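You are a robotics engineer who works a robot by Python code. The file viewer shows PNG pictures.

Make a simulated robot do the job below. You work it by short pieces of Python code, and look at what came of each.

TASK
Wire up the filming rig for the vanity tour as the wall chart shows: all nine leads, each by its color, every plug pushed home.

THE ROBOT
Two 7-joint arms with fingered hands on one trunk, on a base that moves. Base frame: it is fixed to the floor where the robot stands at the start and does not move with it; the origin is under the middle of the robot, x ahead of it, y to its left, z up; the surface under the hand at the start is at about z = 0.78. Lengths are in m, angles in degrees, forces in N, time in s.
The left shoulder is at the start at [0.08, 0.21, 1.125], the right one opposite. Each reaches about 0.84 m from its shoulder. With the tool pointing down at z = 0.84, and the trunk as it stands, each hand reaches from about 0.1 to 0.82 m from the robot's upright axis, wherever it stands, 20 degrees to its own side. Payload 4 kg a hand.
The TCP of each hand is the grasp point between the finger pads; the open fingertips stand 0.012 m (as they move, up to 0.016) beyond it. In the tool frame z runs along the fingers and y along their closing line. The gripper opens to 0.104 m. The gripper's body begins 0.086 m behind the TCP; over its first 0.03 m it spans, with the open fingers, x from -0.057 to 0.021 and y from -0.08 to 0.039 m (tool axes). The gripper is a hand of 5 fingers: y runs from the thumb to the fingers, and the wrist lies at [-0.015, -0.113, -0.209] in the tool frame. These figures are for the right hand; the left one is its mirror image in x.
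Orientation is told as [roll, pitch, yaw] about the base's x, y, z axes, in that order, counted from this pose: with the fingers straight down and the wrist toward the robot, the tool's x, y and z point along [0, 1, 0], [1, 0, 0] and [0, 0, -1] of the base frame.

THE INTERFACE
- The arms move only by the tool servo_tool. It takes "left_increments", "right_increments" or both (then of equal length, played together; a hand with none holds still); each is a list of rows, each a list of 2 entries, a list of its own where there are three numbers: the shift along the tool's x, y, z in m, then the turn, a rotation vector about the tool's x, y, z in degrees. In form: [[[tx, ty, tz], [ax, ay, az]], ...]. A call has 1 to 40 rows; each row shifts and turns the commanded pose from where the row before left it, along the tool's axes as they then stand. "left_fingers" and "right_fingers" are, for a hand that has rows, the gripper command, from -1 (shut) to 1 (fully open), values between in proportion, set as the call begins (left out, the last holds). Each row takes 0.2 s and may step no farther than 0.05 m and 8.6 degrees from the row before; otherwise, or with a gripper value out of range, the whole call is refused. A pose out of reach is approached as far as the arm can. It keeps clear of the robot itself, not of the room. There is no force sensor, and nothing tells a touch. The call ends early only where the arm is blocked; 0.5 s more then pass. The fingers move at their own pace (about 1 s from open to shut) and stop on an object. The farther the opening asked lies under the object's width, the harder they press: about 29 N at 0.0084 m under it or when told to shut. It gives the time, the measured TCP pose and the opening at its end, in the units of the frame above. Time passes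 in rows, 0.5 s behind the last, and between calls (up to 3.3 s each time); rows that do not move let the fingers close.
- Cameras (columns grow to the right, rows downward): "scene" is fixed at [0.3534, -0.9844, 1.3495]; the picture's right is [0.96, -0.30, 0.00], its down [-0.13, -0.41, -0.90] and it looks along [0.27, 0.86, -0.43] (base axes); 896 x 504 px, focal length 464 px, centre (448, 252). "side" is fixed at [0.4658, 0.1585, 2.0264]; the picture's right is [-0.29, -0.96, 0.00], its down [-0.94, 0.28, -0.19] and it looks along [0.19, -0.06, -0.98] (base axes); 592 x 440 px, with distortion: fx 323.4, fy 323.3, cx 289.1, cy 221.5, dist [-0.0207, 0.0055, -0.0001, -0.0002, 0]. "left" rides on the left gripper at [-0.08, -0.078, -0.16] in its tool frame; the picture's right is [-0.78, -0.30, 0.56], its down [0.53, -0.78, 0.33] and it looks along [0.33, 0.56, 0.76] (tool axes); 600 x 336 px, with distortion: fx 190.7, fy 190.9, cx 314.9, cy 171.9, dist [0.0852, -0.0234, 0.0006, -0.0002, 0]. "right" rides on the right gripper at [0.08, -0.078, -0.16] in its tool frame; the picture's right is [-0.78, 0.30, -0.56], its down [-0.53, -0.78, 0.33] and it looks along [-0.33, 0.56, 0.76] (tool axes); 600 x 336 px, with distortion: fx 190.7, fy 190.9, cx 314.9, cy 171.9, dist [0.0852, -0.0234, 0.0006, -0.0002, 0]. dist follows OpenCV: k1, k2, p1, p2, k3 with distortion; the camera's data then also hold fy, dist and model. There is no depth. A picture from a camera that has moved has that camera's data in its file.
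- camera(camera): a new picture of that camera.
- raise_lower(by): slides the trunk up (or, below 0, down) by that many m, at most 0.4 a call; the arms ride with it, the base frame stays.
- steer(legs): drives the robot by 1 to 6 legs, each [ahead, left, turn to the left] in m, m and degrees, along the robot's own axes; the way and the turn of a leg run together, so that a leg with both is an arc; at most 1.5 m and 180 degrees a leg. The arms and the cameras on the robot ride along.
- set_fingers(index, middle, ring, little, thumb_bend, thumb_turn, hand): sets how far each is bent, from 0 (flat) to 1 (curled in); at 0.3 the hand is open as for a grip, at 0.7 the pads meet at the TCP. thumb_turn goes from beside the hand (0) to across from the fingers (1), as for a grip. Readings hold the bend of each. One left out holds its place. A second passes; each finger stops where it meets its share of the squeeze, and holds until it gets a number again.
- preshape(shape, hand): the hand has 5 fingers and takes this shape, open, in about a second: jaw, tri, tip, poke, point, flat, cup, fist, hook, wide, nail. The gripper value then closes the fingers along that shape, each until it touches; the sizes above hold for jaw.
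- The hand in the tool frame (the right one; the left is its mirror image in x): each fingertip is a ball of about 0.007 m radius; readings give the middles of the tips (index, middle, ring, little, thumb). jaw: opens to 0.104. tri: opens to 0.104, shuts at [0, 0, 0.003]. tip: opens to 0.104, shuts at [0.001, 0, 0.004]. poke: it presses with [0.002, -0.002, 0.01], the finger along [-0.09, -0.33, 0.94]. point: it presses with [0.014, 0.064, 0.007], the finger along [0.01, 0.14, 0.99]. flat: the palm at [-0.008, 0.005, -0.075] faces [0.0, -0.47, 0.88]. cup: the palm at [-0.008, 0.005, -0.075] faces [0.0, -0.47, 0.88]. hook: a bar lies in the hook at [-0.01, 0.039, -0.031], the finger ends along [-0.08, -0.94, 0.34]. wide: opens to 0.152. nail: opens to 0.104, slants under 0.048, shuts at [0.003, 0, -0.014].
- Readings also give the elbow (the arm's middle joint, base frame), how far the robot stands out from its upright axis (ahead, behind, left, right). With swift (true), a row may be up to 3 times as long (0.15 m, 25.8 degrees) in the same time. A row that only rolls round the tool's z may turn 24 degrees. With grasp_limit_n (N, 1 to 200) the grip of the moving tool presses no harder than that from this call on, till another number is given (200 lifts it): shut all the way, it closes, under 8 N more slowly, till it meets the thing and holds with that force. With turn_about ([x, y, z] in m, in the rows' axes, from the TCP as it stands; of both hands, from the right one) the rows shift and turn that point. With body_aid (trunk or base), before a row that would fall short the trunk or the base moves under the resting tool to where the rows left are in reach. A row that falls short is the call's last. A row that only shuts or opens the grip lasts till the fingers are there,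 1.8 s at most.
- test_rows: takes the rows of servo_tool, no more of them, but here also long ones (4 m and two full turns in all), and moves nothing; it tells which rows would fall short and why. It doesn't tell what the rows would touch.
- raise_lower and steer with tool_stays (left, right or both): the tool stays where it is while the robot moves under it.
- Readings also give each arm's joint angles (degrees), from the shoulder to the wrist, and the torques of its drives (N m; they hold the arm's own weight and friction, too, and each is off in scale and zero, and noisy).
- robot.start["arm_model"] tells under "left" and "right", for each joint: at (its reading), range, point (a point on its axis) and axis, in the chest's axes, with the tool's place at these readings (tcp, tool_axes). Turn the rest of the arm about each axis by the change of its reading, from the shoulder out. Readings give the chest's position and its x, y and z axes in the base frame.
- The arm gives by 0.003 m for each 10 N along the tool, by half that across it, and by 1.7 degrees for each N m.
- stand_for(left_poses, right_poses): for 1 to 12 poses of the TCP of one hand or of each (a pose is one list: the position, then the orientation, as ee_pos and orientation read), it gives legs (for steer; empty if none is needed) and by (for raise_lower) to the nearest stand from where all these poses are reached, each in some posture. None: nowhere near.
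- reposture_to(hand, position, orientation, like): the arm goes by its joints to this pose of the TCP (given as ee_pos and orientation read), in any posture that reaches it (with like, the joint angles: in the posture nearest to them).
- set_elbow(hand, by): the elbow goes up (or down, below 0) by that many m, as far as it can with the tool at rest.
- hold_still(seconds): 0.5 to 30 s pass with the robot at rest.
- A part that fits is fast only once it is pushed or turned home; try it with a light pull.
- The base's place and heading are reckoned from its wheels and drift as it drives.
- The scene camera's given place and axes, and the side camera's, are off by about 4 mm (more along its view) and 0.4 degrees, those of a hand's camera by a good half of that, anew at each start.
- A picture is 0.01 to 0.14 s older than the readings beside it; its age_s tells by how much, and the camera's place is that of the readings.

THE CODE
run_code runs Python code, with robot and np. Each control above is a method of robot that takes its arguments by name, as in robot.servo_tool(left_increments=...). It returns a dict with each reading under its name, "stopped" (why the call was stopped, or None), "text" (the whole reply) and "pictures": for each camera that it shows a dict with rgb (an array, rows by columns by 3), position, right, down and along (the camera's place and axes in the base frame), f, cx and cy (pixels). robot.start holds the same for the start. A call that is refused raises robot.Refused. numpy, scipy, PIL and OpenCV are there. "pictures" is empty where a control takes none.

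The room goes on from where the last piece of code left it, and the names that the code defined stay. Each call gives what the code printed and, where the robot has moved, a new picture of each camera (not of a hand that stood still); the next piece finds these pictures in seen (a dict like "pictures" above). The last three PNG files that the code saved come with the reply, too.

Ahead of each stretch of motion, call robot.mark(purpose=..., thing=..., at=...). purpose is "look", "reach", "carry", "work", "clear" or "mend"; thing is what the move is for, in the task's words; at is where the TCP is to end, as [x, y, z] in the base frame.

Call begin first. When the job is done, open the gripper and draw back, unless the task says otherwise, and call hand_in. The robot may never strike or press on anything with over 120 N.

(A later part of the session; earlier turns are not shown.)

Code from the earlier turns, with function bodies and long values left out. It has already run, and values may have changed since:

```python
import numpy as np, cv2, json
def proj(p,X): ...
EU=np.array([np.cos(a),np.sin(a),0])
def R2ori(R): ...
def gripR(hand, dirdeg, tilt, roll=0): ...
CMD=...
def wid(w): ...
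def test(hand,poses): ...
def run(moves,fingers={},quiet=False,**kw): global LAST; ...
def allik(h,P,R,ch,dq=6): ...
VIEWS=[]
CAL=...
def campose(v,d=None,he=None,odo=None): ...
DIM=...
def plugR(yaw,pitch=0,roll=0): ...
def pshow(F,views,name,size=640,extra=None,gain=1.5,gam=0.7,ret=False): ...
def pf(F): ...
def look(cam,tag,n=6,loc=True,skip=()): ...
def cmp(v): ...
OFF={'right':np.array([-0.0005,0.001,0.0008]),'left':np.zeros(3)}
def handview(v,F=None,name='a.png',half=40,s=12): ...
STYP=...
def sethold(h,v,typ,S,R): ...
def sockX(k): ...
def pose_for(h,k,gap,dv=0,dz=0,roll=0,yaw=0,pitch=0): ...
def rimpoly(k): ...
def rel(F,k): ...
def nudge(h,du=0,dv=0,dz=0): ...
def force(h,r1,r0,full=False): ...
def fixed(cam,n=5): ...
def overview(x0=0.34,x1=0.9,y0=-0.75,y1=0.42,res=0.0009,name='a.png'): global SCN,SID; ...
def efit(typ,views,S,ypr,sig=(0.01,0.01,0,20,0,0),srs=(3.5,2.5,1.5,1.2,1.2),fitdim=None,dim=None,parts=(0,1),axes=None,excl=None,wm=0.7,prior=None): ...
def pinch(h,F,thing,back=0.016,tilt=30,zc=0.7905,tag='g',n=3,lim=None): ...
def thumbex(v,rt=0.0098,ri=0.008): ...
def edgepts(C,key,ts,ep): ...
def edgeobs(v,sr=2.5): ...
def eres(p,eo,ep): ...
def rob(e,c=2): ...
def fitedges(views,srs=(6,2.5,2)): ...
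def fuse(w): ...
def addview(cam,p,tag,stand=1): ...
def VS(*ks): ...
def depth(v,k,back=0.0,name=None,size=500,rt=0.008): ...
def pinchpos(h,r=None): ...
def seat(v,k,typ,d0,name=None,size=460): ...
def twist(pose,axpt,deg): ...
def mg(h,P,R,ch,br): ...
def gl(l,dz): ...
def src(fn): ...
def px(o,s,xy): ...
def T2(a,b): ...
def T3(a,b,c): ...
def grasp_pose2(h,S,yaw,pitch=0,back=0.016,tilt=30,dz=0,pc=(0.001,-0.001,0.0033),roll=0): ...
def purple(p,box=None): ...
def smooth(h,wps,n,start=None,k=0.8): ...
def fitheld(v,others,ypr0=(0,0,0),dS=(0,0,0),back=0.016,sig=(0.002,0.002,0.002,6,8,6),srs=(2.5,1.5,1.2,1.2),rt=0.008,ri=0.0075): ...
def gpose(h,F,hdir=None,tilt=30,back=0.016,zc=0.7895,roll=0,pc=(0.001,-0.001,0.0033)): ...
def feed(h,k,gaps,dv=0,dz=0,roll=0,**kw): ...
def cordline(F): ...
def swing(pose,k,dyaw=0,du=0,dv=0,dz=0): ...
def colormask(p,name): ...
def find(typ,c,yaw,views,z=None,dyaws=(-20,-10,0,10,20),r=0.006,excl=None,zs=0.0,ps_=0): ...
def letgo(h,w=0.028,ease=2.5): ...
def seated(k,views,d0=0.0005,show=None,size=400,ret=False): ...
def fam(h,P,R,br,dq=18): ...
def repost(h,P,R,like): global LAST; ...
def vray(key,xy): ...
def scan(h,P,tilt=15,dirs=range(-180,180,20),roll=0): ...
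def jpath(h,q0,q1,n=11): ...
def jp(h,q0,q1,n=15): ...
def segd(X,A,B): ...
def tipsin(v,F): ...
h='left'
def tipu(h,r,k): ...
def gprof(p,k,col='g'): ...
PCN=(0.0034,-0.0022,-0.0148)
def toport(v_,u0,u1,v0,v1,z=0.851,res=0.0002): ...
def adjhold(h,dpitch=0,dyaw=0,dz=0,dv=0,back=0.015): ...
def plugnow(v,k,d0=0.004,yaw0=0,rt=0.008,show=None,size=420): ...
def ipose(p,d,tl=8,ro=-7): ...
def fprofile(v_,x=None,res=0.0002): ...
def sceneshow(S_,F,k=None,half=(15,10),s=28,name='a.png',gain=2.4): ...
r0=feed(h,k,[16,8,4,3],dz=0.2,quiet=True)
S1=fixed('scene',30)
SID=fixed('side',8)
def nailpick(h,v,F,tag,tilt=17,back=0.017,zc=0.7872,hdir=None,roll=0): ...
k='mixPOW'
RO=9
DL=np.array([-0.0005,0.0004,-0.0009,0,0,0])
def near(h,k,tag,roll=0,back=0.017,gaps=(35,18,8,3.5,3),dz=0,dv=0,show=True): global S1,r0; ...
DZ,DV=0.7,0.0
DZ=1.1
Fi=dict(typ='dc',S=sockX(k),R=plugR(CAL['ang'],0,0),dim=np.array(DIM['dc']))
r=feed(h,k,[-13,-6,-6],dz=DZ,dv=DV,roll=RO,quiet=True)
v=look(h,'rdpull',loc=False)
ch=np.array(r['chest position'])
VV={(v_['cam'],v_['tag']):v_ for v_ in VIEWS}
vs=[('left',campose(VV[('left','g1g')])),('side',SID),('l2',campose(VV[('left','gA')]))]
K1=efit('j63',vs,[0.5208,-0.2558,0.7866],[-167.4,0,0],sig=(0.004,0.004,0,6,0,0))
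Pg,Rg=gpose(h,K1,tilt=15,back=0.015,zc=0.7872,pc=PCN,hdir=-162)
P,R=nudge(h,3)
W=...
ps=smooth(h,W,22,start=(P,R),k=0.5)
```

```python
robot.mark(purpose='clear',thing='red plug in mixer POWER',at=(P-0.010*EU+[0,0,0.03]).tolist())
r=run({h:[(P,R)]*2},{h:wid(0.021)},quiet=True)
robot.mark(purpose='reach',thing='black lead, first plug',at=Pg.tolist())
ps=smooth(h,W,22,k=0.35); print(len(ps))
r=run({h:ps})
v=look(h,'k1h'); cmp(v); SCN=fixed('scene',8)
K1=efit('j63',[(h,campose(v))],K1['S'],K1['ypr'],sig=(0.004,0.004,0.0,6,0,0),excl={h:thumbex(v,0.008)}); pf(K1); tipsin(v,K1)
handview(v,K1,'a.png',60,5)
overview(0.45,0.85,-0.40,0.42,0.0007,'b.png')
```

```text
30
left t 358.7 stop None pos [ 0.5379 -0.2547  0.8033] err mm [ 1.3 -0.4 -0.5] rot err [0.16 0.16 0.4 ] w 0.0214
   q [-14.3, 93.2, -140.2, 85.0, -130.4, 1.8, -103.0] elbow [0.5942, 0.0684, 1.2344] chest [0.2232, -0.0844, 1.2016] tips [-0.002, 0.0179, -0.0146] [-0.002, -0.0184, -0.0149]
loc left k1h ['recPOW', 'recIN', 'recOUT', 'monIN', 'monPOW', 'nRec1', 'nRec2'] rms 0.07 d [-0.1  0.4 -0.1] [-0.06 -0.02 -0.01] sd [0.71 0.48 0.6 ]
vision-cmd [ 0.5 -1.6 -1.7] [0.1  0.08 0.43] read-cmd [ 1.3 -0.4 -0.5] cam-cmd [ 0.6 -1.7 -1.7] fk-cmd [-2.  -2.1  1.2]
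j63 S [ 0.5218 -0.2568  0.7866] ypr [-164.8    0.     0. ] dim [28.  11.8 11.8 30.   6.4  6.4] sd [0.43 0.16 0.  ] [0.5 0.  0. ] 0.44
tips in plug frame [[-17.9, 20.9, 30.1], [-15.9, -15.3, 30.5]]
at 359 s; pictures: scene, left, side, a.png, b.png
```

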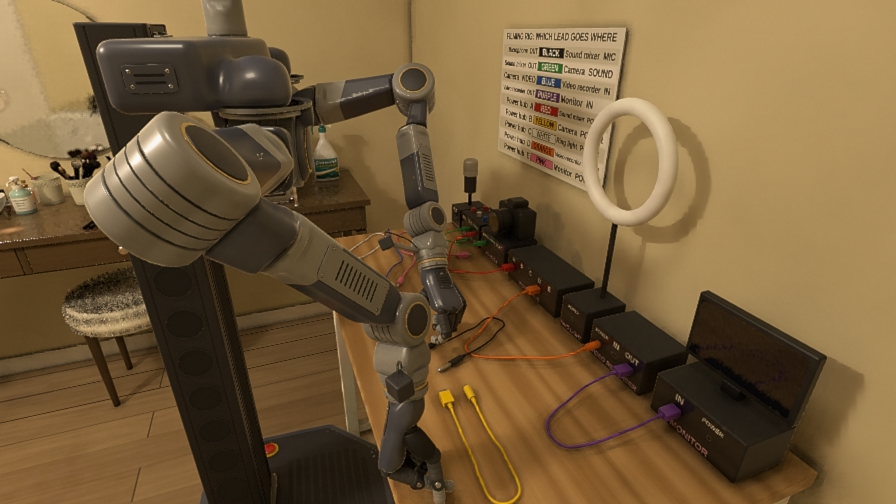

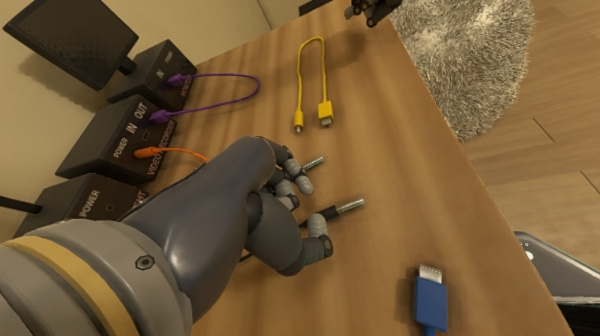

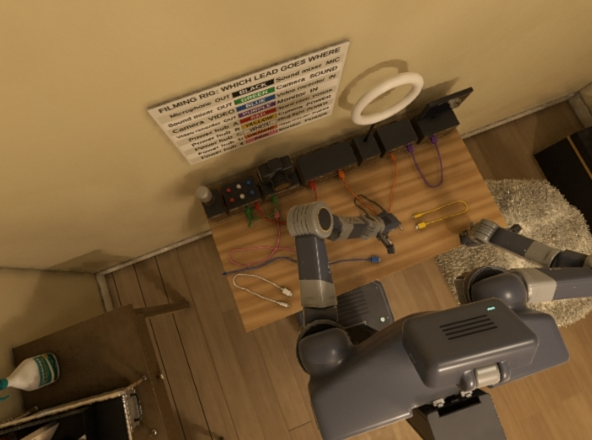

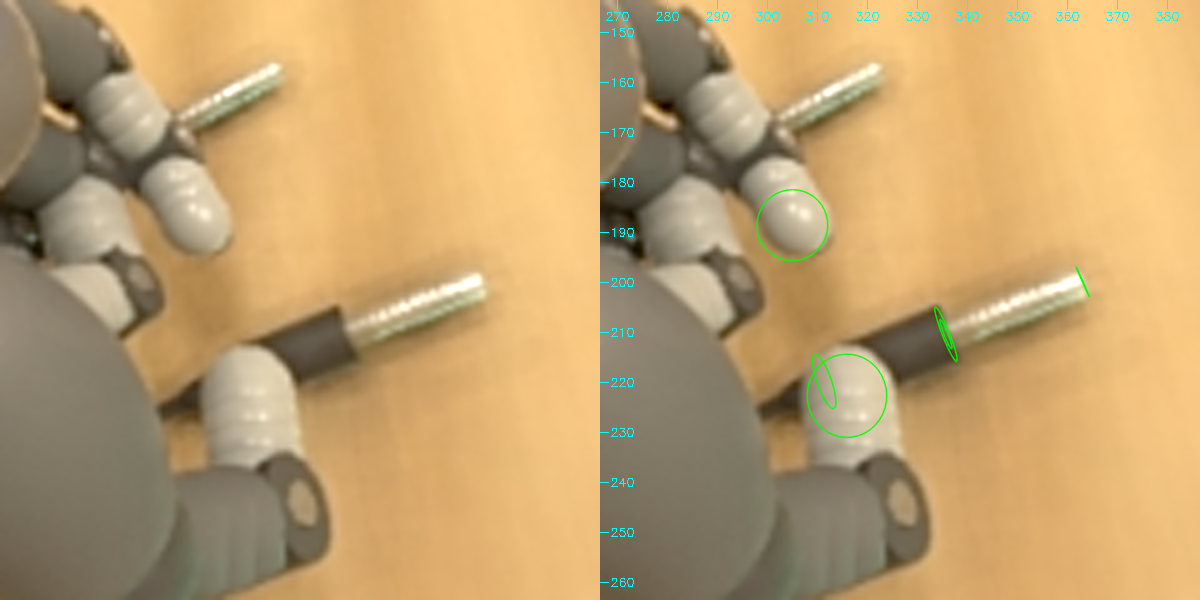

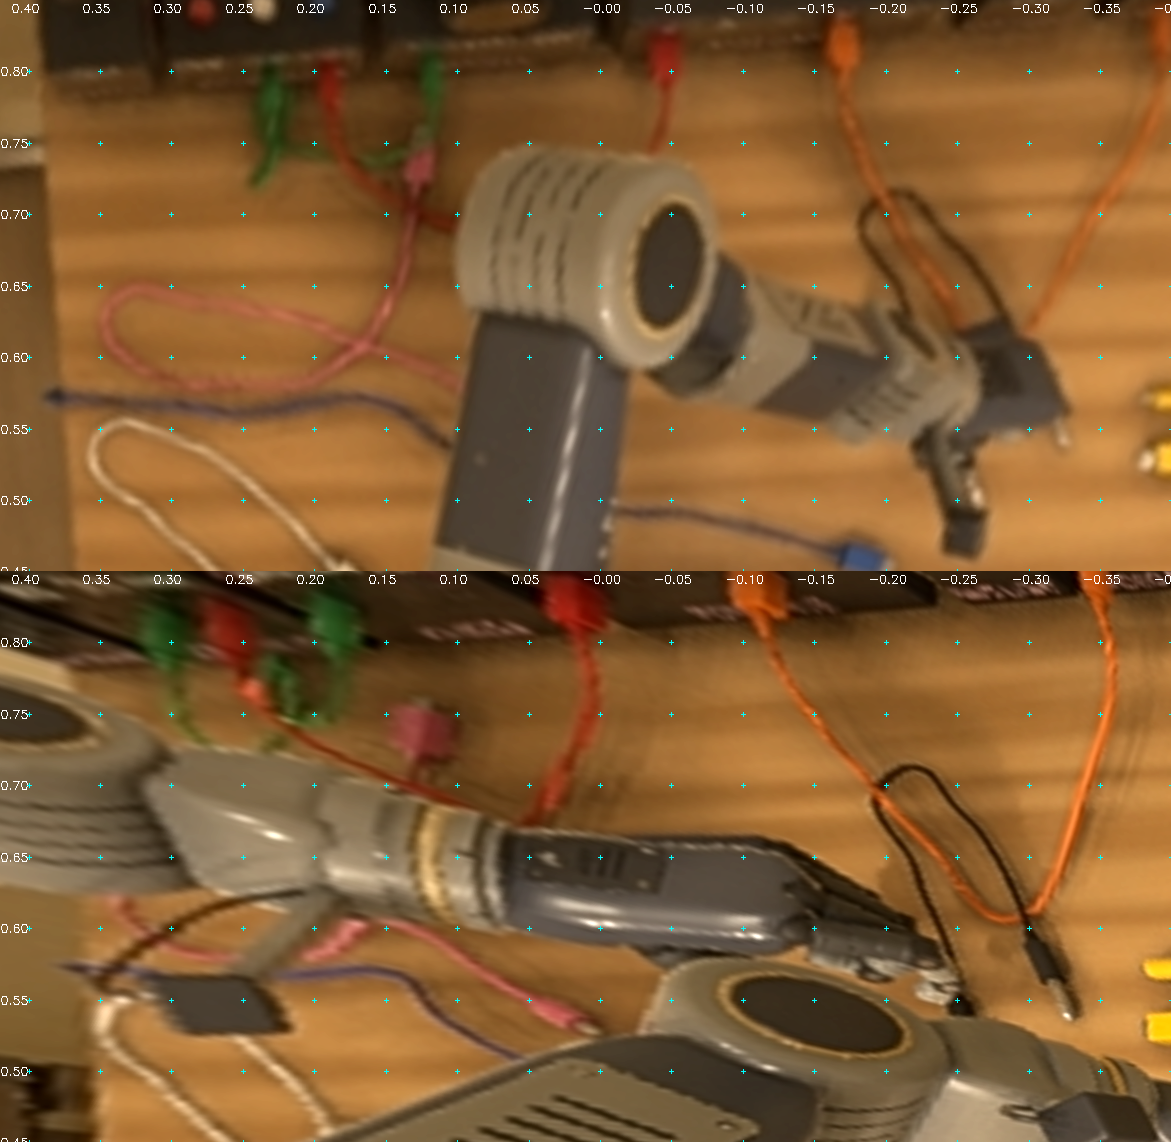

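```python
robot.mark(purpose='reach',thing='black lead, first plug',at=Pg.tolist())
v,F=nailpick(h,v,K1,'k1g',tilt=15,back=0.0145,hdir=-163)
handview(v,F,'a.png',60,5)
```

```text
step [-0.0012  0.0006 -0.0301]
left t 360.8 stop None pos [ 0.5346 -0.2535  0.7726] err mm [-0.8  0.2 -1.1] rot err [0.32 0.31 0.3 ] w 0.0102
   q [-14.3, 87.5, -140.3, 80.9, -132.4, 1.1, -105.2] elbow [0.5936, 0.0653, 1.2035] chest [0.2233, -0.0843, 1.2015] tips [-0.0037, 0.0109, -0.0136] [-0.003, -0.0135, -0.0156]
loc left k1g ['ring', 'recPOW', 'recIN', 'recOUT', 'monIN', 'monPOW', 'nRec1', 'nRec2'] rms 0.05 d [ 0.2  0.5 -0.5] [-0.06 -0.01  0.01] sd [0.62 0.39 0.53]
vision-cmd [-0.7  0.2 -2.9] [0.25 0.27 0.36] read-cmd [-0.8  0.2 -1.1] cam-cmd [-0.9 -0.2 -2.4] fk-cmd [-3.  -0.3 -0. ]
j63 S [ 0.5218 -0.2559  0.7866] ypr [-165.1    0.     0. ] dim [28.  11.8 11.8 30.   6.4  6.4] sd [0.42 0.16 0.  ] [0.5 0.  0. ] 0.29
tips in plug frame [[-13.7, 12.0, -1.7], [-13.8, -12.4, 0.2]]
at 361 s; pictures: scene, left, side, a.png
```

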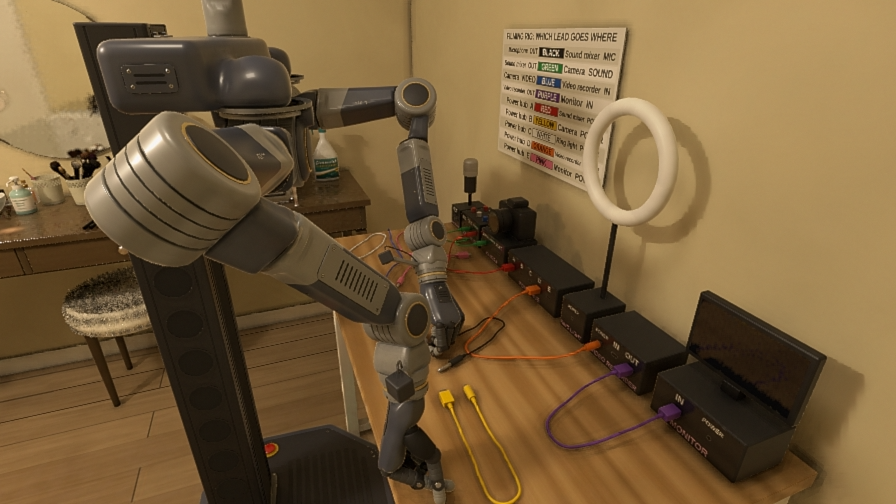

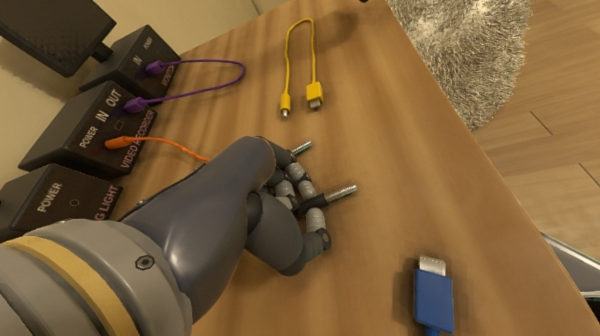

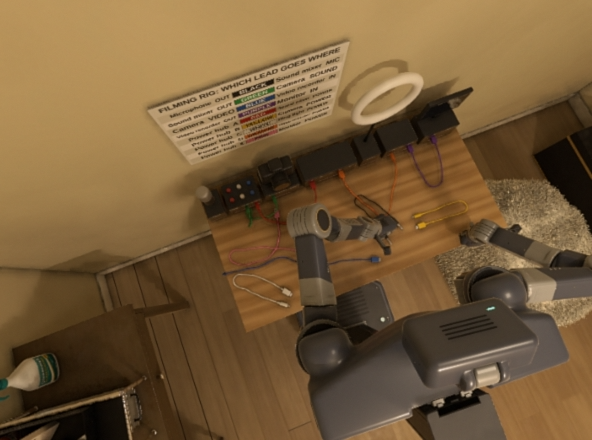

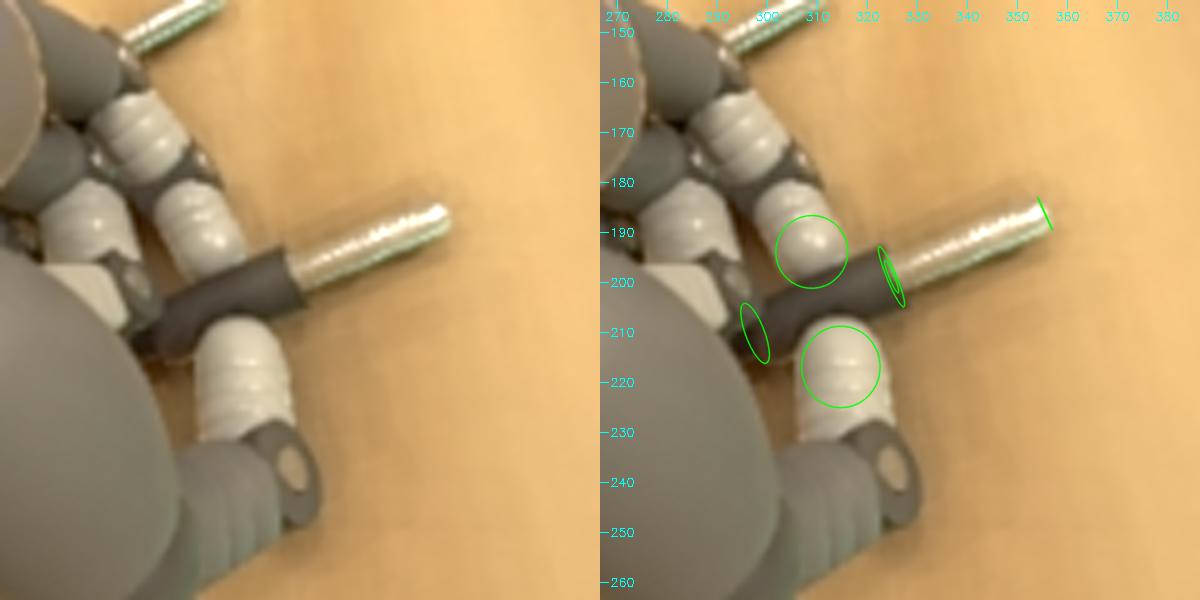

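```python
k='mic'; P,R=CMD[h]
lift=[(P+[0,0,z],R) for z in (0.0,0.006,0.015,0.026)]
W=[(P+[0.01,0.015,0.045],gripR(h,-150,15,-2)),(np.array([0.60,-0.15,0.835]),gripR(h,-105,15,-8)),(np.array([0.665,0.0,0.835]),gripR(h,-58,15,-8)),(np.array([0.685,0.15,0.835]),gripR(h,-25,15,-3))]
ps=lift+smooth(h,W,20,start=lift[-1],k=0.4); print(len(ps))
for p_,R_ in ps[3::3]:
    s=[x for x in allik(h,p_,R_,ch,12) if x[0][5]>0 and x[0][2]==-132]; print(np.round(p_,2),np.round(s[0][0]) if s else None)
t=test(h,ps); print(t)
if t.startswith('every row'):
    robot.mark(purpose='carry',thing='black plug to microphone OUT',at=pose_for(h,k,-0.03)[0].tolist())
    r=run({h:ps},{h:-1},grasp_limit_n=14)
    overview(0.45,0.85,-0.40,0.42,0.0007,'b.png')
```

```text
27
[ 0.54 -0.25  0.8 ] [  -9.   87. -132.   84.  -97.    8. -146.]
[ 0.54 -0.24  0.82] [  -7.   91. -132.   91. -132.   15. -101.]
[ 0.56 -0.22  0.83] [  -4.   93. -132.   97. -142.   25.  -77.]
[ 0.59 -0.17  0.83] [   0.   96. -132.  103. -142.   37.  -61.]
[ 0.62 -0.11  0.84] [   7.   96. -132.  107. -140.   49.  -45.]
[ 0.66 -0.03  0.84] [  17.   95. -132.  108. -138.   58.  -33.]
[0.67 0.05 0.84] [  25.   94. -132.  109. -136.   66.  -24.]
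[0.68 0.11 0.84] [  32.   94. -132.  108. -135.   71.  -20.]
every row is in reach
left fingertips at the last pose, as now bent (base frame): [[0.69, 0.161, 0.848], [0.665, 0.157, 0.88], [0.647, 0.163, 0.884], [0.636, 0.167, 0.887], [0.678, 0.14, 0.851]]
left t 366.8 stop None pos [0.6855 0.1486 0.8352] err mm [ 0.5 -1.4  0.2] rot err [-0.05  0.13  0.19] w 0.0071
   q [43.3, 82.3, -122.1, 107.3, -141.7, 81.9, -28.1] elbow [0.51, 0.3452, 1.1723] chest [0.2238, -0.0816, 1.2028] tips [-0.0051, 0.01, -0.0126] [-0.0041, -0.0129, -0.0146]
at 367 s; pictures: scene, left, side, b.png
```

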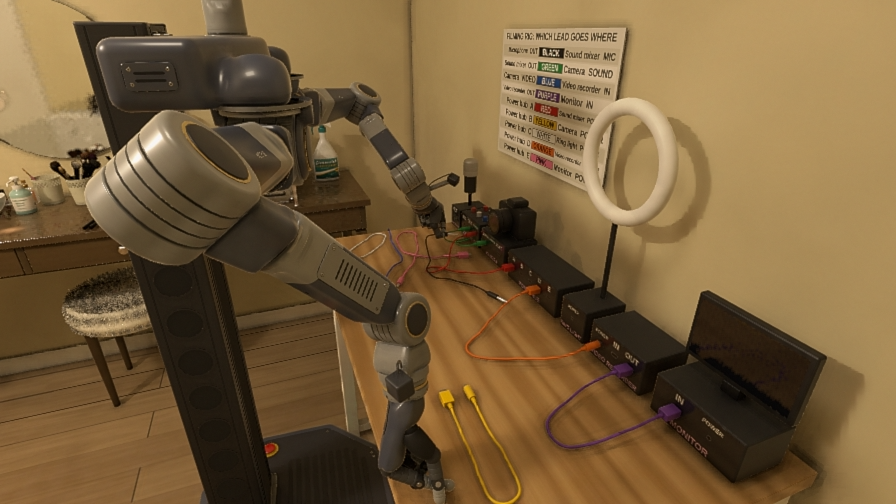

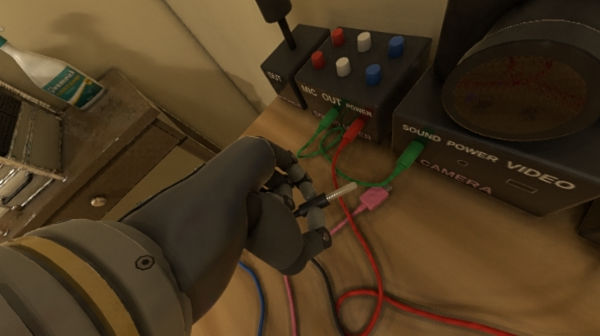

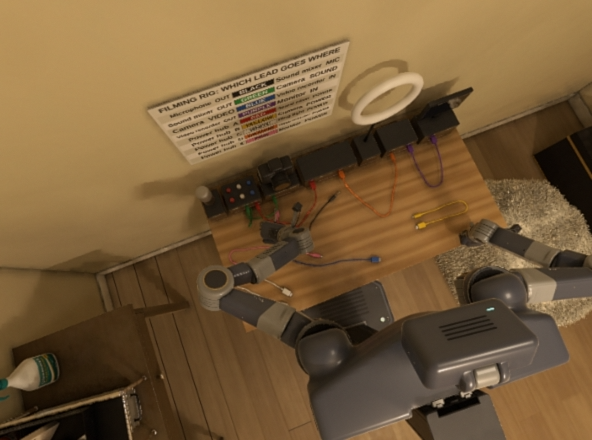

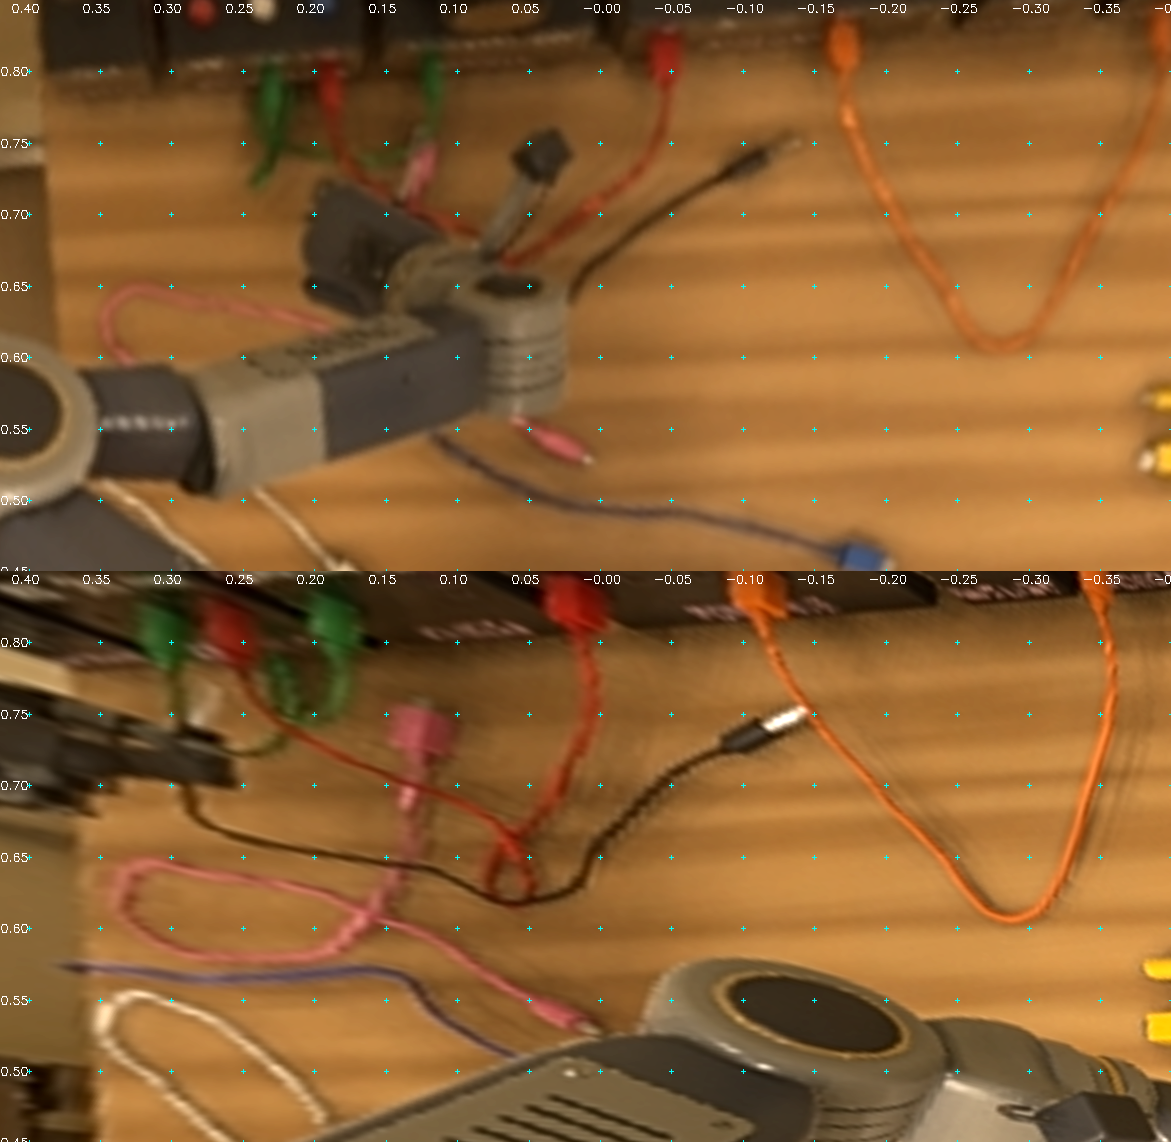

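```python
v=look(h,'k1m'); cmp(v)
seated('mixPOW',[(h,campose(v))],show='b.png',size=260)
F,vs=fitheld(v,[],back=0.014,sig=(0.002,0.002,0.0007,8,4,0),srs=(4,2.5,1.5,1.2)); pf(F); tipsin(v,F); sethold(h,v,'j63',F['S'],F['R'])
E=pose_for(h,k,0.035,dz=0.001); print(E[0],R2ori(E[1]))
r=run({h:smooth(h,[(np.array([0.685,0.27,0.828]),gripR(h,-3,15)),E],9,k=0.6)})
v=look(h,'k1s'); cmp(v); SCN=fixed('scene',24)
F,vs=fitheld(v,[],back=0.014,sig=(0.002,0.002,0.0007,6,4,0)); pf(F); rel(F,k); tipsin(v,F)
pshow(F,vs,'a.png',480); sceneshow(SCN,F,k,half=(22,12),name='c.png',s=20)
```

```text
loc left k1m ['mixMIC', 'mixOUT', 'mixPOW', 'camSND', 'camPOW', 'nMic', 'nCam'] rms 0.05 d [-0.4  0.  -1.6] [ 0.05  0.03 -0.12] sd [0.32 0.25 0.28]
vision-cmd [ 0.  -1.2 -2.3] [0.1  0.22 0.06] read-cmd [ 0.5 -1.4  0.2] cam-cmd [ 0.4 -1.5 -0.8] fk-cmd [-1.2 -1.   1.7]
mixPOW shoulder gap mm 0.8 +- 0.7 sc 0.4 tip-socket (u,v,z) mm [8.2  0.03 0.02] yaw,pitch,roll [ 1.3 -1.7  0. ]
j63 S [0.6978 0.1416 0.8485] ypr [-23.6   0.9  -2.7] dim [28.  11.8 11.8 30.   6.4  6.4] sd [0.37 0.34 0.68] [1.5 3.4 0. ] 0.18
tips in plug frame [[-12.7, 12.2, -2.1], [-14.6, -10.7, -0.2]]
[0.7052 0.3421 0.8055] [-13.7794   0.3283  93.0814]
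left t 369.0 stop None pos [0.7045 0.3419 0.8061] err mm [-0.7 -0.2  0.6] rot err [0.12 0.19 0.02] w 0.0072
   q [56.8, 82.5, -124.0, 87.4, -134.8, 75.4, -31.0] elbow [0.4506, 0.3872, 1.1745] chest [0.2247, -0.0825, 1.2015] tips [-0.0051, 0.01, -0.0126] [-0.0041, -0.0129, -0.0146]
loc left k1s ['mic', 'mixMIC', 'nMix1'] rms 0.07 d [-1.  -0.1 -1.1] [ 0.08  0.03 -0.05] sd [0.24 0.22 0.24]
vision-cmd [-0.8  0.4 -1.1] [ 0.29  0.22 -0.06] read-cmd [-0.7 -0.2  0.6] cam-cmd [ 0.2  0.2 -0.2] fk-cmd [-0.7 -0.6  2.6]
j63 S [0.7195 0.3409 0.8198] ypr [4.3 0.1 0.3] dim [28.  11.8 11.8 30.   6.4  6.4] sd [0.38 0.35 0.67] [1.6 3.3 0. ] 0.15
tip-socket (u,v,z) mm [-36.07   1.42   1.56] yaw,pitch,roll [-0.1  0.1  0.3]
tips in plug frame [[-12.7, 12.7, -2.0], [-14.7, -10.1, -0.2]]
at 372 s; pictures: scene, left, side, b.png, a.png, c.png
```

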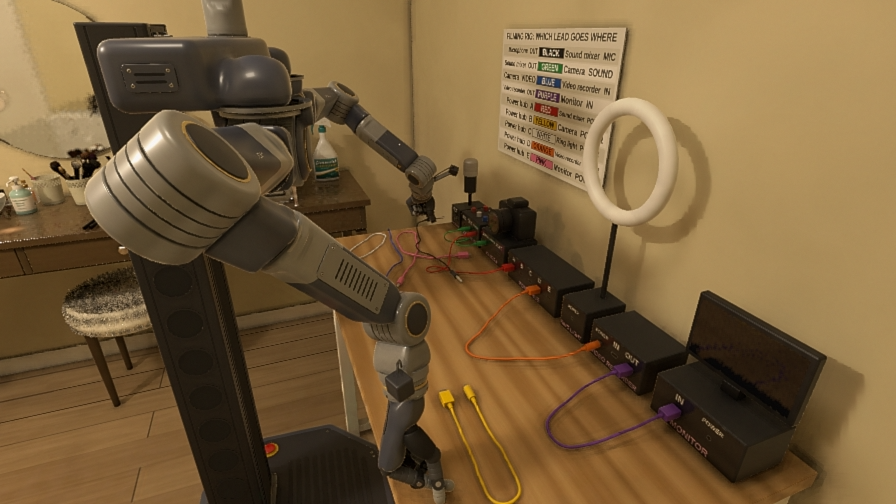

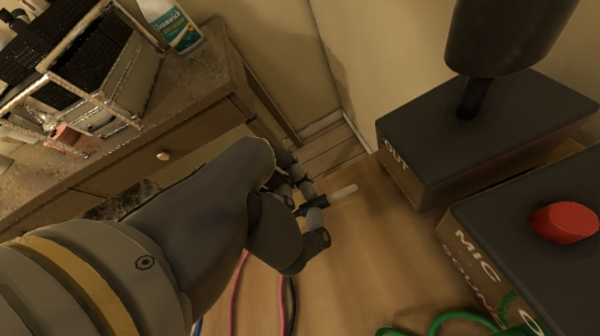

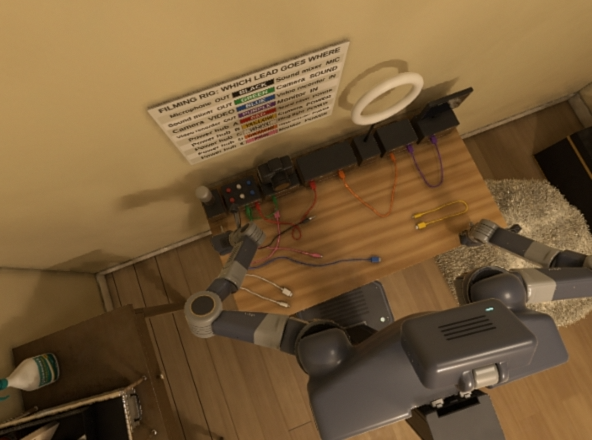

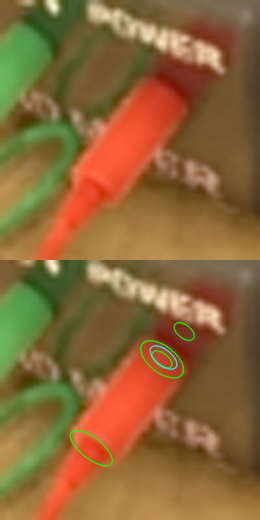

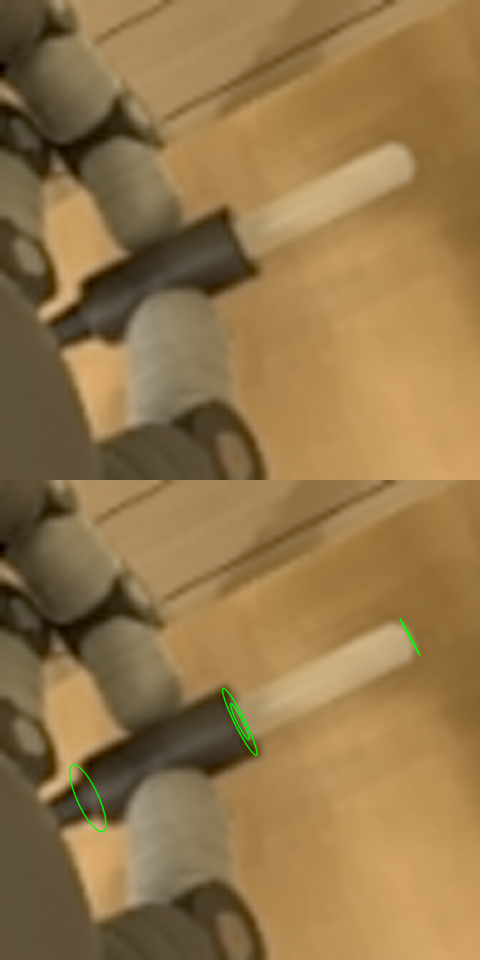

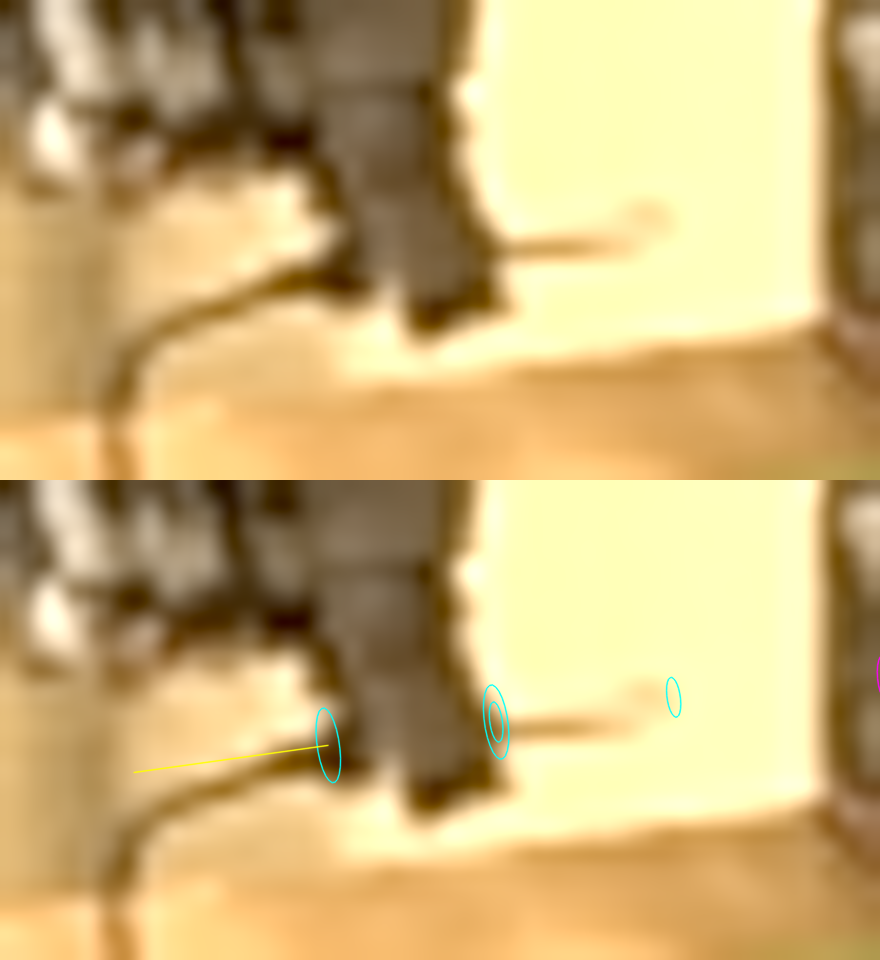

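```python
sceneshow(SCN,F,k,half=(22,9),name='c.png',s=20,gain=1.15)
# luminance profile across the nose, relative to the model axis (mm, image-up positive)
def noseprof(S_,F,xs):
    up=-S_['down']; ts=np.arange(-8,8.1,1.0); out=[]
    for t in ts:
        X=np.array([F['S']+x*F['R'][:,0]+up*t*1e-3 for x in xs]); uv=proj(S_,X).astype(np.float32)
        out.append(cv2.remap(S_['f32'],uv[None,:,0],uv[None,:,1],cv2.INTER_CUBIC)[0].mean())
    print(dict(zip(ts.astype(int).tolist(),np.round(out).astype(int).tolist())))
noseprof(SCN,F,np.linspace(0.006,0.014,9)); noseprof(SCN,F,np.linspace(0.016,0.026,9))
```

```text
{-8: 110, -7: 112, -6: 109, -5: 95, -4: 75, -3: 60, -2: 58, -1: 71, 0: 87, 1: 100, 2: 105, 3: 106, 4: 107, 5: 107, 6: 105, 7: 104, 8: 103}
{-8: 107, -7: 105, -6: 98, -5: 90, -4: 83, -3: 81, -2: 84, -1: 88, 0: 91, 1: 93, 2: 95, 3: 99, 4: 102, 5: 105, 6: 106, 7: 105, 8: 105}
at 372 s; pictures: c.png
```

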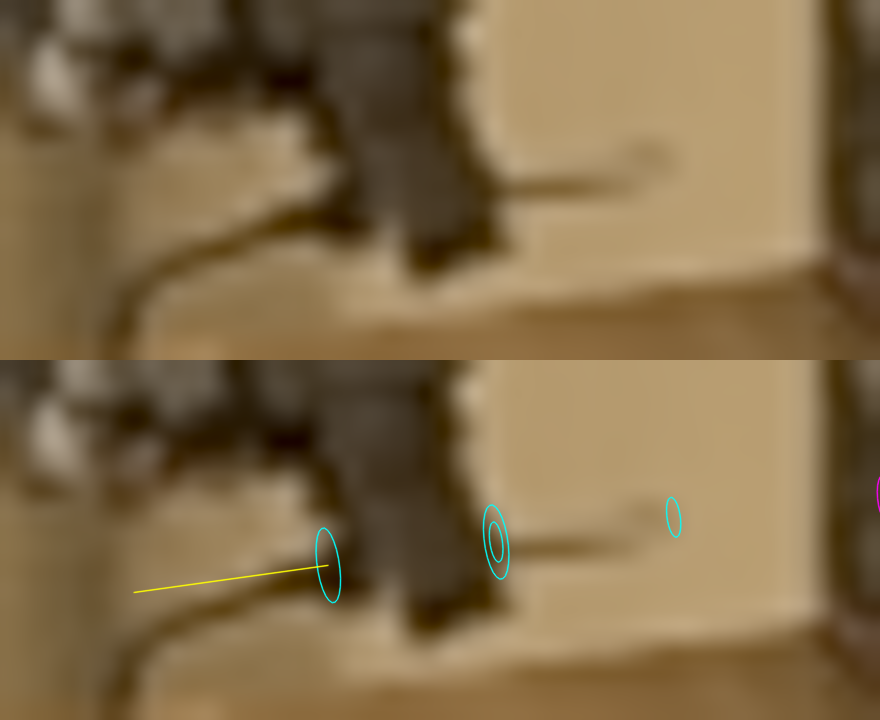

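```python
sethold(h,v,'j63',F['S'],F['R']); adjhold(h,dz=-1.1,dv=0.45); vref=v; OFF[h]=np.array([-0.0006,0.0003,-0.0016])
v,F,d=near(h,k,'k1n',back=0.014,gaps=(24,12,5,3),show=False)
pshow(F,[(h,campose(v))],'a.png',480,extra=[rimpoly(k)],gain=2.2)
Fi=dict(typ='j63',S=sockX(k)+(d[0]*1e-3-0.03)*EU,R=plugR(CAL['ang'],0,0)); sceneshow(S1,Fi,k,half=(22,9),name='c.png',s=20,gain=1.6)
noseprof(S1,Fi,np.linspace(0.006,0.014,9)); noseprof(S1,Fi,np.linspace(0.016,0.026,9))
```

```text
tip by reading (u,v,z) mm [-2.9 -0.3  0. ] w 0.0074 [-0.0039, 0.0102, -0.0137] [-0.0033, -0.0126, -0.0167]
vision-cmd [-0.8  0.7 -3.5] [-0.07  0.15  0.03] read-cmd [-0.5 -0.1 -1.5] cam-cmd [-0.3  0.3 -2.6] fk-cmd [-0.9 -0.8  1.2]
tip-socket (u,v,z) mm [-2.98 -1.22 -1.97] yaw,pitch,roll [-2.2 -0.2 -0.1]
{-8: 115, -7: 108, -6: 99, -5: 85, -4: 68, -3: 54, -2: 48, -1: 55, 0: 73, 1: 92, 2: 105, 3: 111, 4: 112, 5: 113, 6: 112, 7: 110, 8: 109}
{-8: 71, -7: 72, -6: 68, -5: 57, -4: 46, -3: 42, -2: 47, -1: 57, 0: 66, 1: 69, 2: 69, 3: 69, 4: 70, 5: 70, 6: 68, 7: 67, 8: 67}
at 373 s; pictures: scene, left, side, a.png, c.png
```

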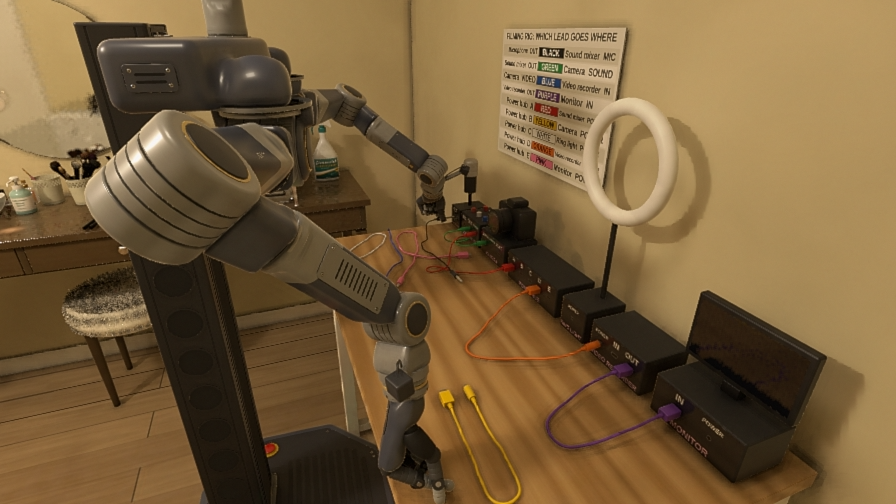

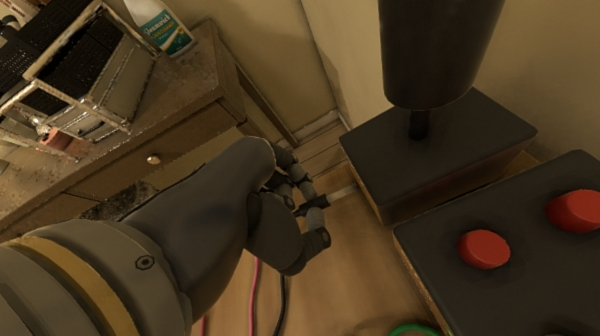

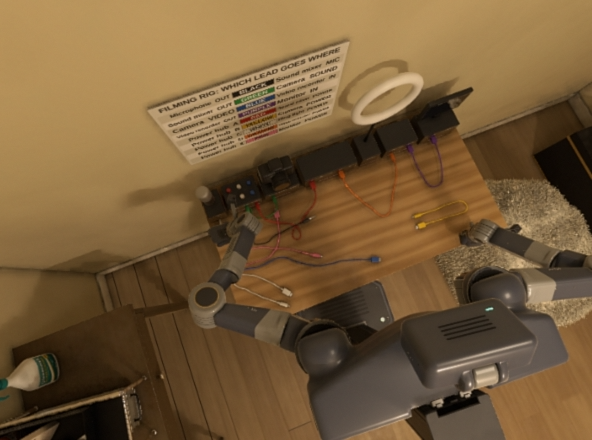

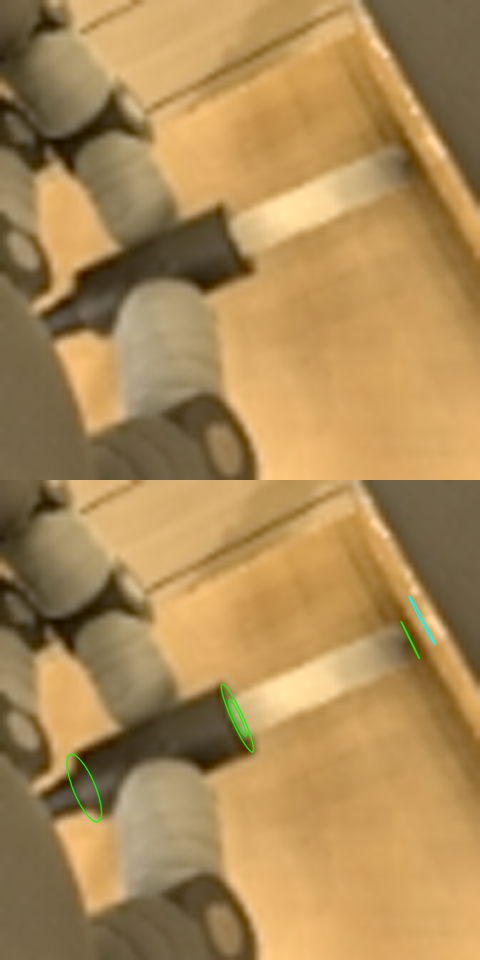

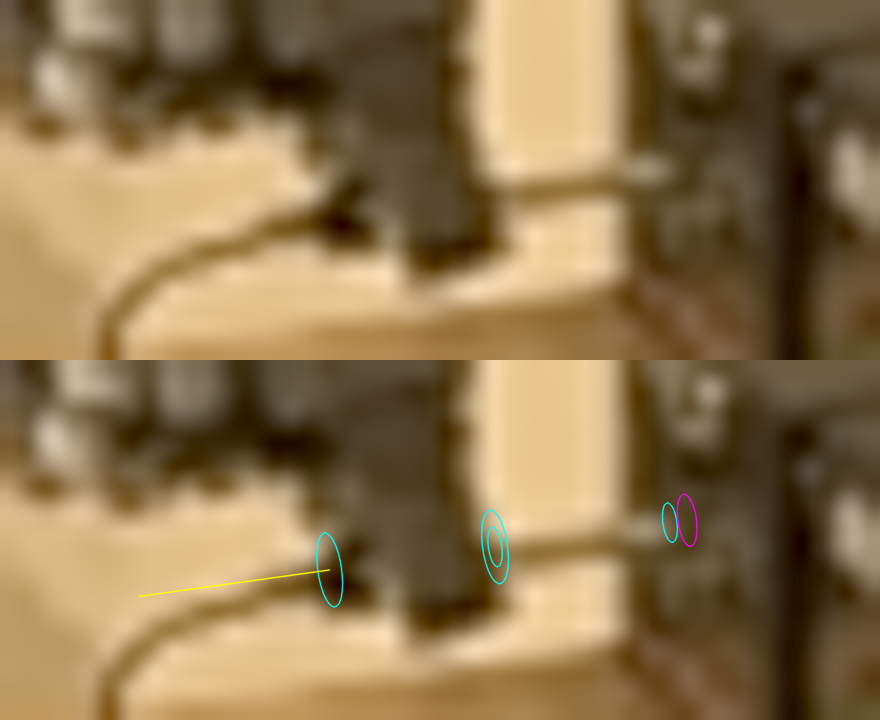

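```python
sethold(h,v,'j63',F['S'],F['R']); DZ,DV=0.9,0
r0=feed(h,k,[2.5],dz=DZ,dv=DV,quiet=True)
r=feed(h,k,[0,-3,-6],dz=DZ,dv=DV,quiet=True); force(h,r,r0); tipu(h,r,k)
v=look(h,'k1in',loc=False); v['d']=DL.copy()
F=plugnow(v,k,d0=0.025,show='a.png'); tipsin(v,F)
```

```text
hand pushes (u,v,z) N [ 0.8  0.7 -1.4] resid [ 0.63  1.05 -0.11  0.18  0.02 -0.09 -0.07]
  tip by reading (u,v,z) mm [ 5.5 -0.7  2.2] w 0.0074 [-0.0039, 0.0102, -0.0137] [-0.0033, -0.0126, -0.0167]
shoulder gap mm 24.1 +- 0.5 sc 0.19 tip-socket (u,v,z) mm [ 5.86 -0.37  0.  ] yaw,pitch,roll [-0.3 -0.   0. ]
tips in plug frame [[-15.1, 12.5, -0.2], [-15.9, -10.3, 2.7]]
at 375 s; pictures: scene, left, side, a.png
```

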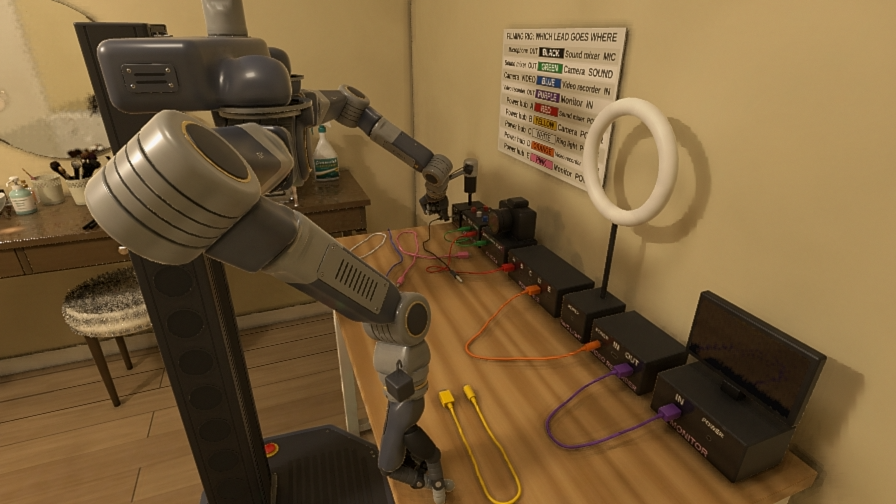

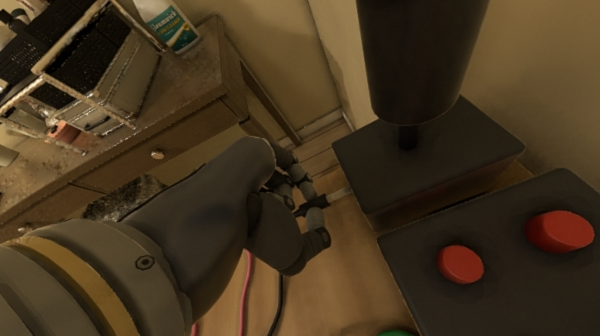

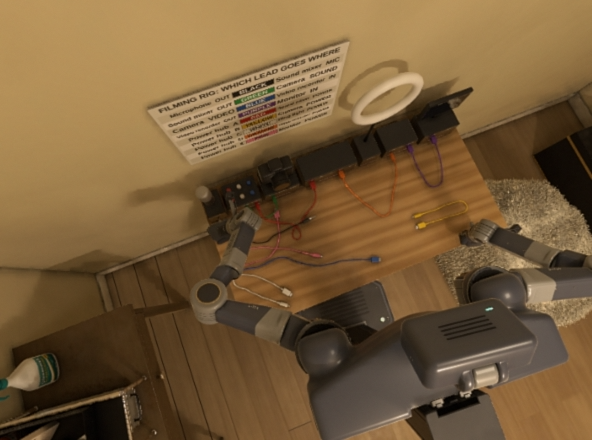

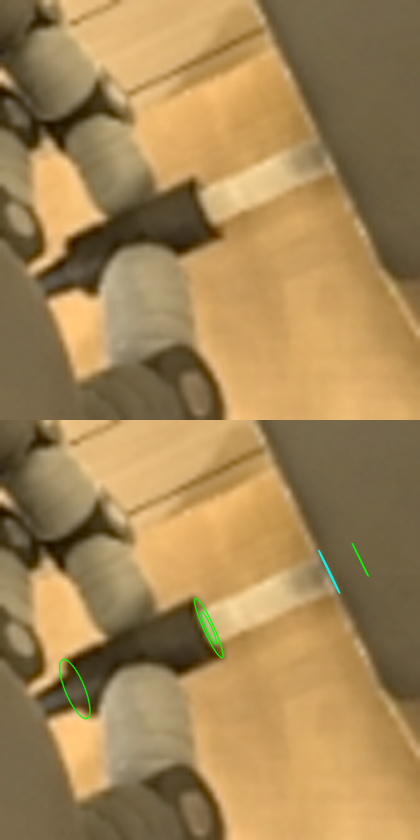

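```python
robot.mark(purpose='work',thing='push black plug home in microphone OUT',at=pose_for(h,k,-0.03)[0].tolist())
r=feed(h,k,[-11,-17,-23,-28,-32,-35,-37,-37],dz=DZ,dv=DV,quiet=True); force(h,r,r0); tipu(h,r,k)
v=look(h,'k1in2',loc=False); v['d']=DL.copy()
def homeshow(v,k,size=480,name='a.png',gain=2.4):
    Fi=dict(typ=STYP[k],S=sockX(k),R=plugR(CAL['ang'],0,0),dim=np.array(DIM[STYP[k]])); pshow(Fi,[(v['cam'],campose(v))],name,size,gain=gain); tipsin(v,Fi)
homeshow(v,k,640)
```

```text
hand pushes (u,v,z) N [15.8  2.4 -6.2] resid [-0.27  1.31 -0.33 -0.18 -0.   -0.05 -0.16]
  tip by reading (u,v,z) mm [28.1 -0.2  2.6] w 0.0075 [-0.0035, 0.0094, -0.014] [-0.0009, -0.0124, -0.016]
tips in plug frame [[-16.2, 11.7, 0.4], [-18.8, -10.1, 1.9]]
at 377 s; pictures: scene, left, side, a.png
```

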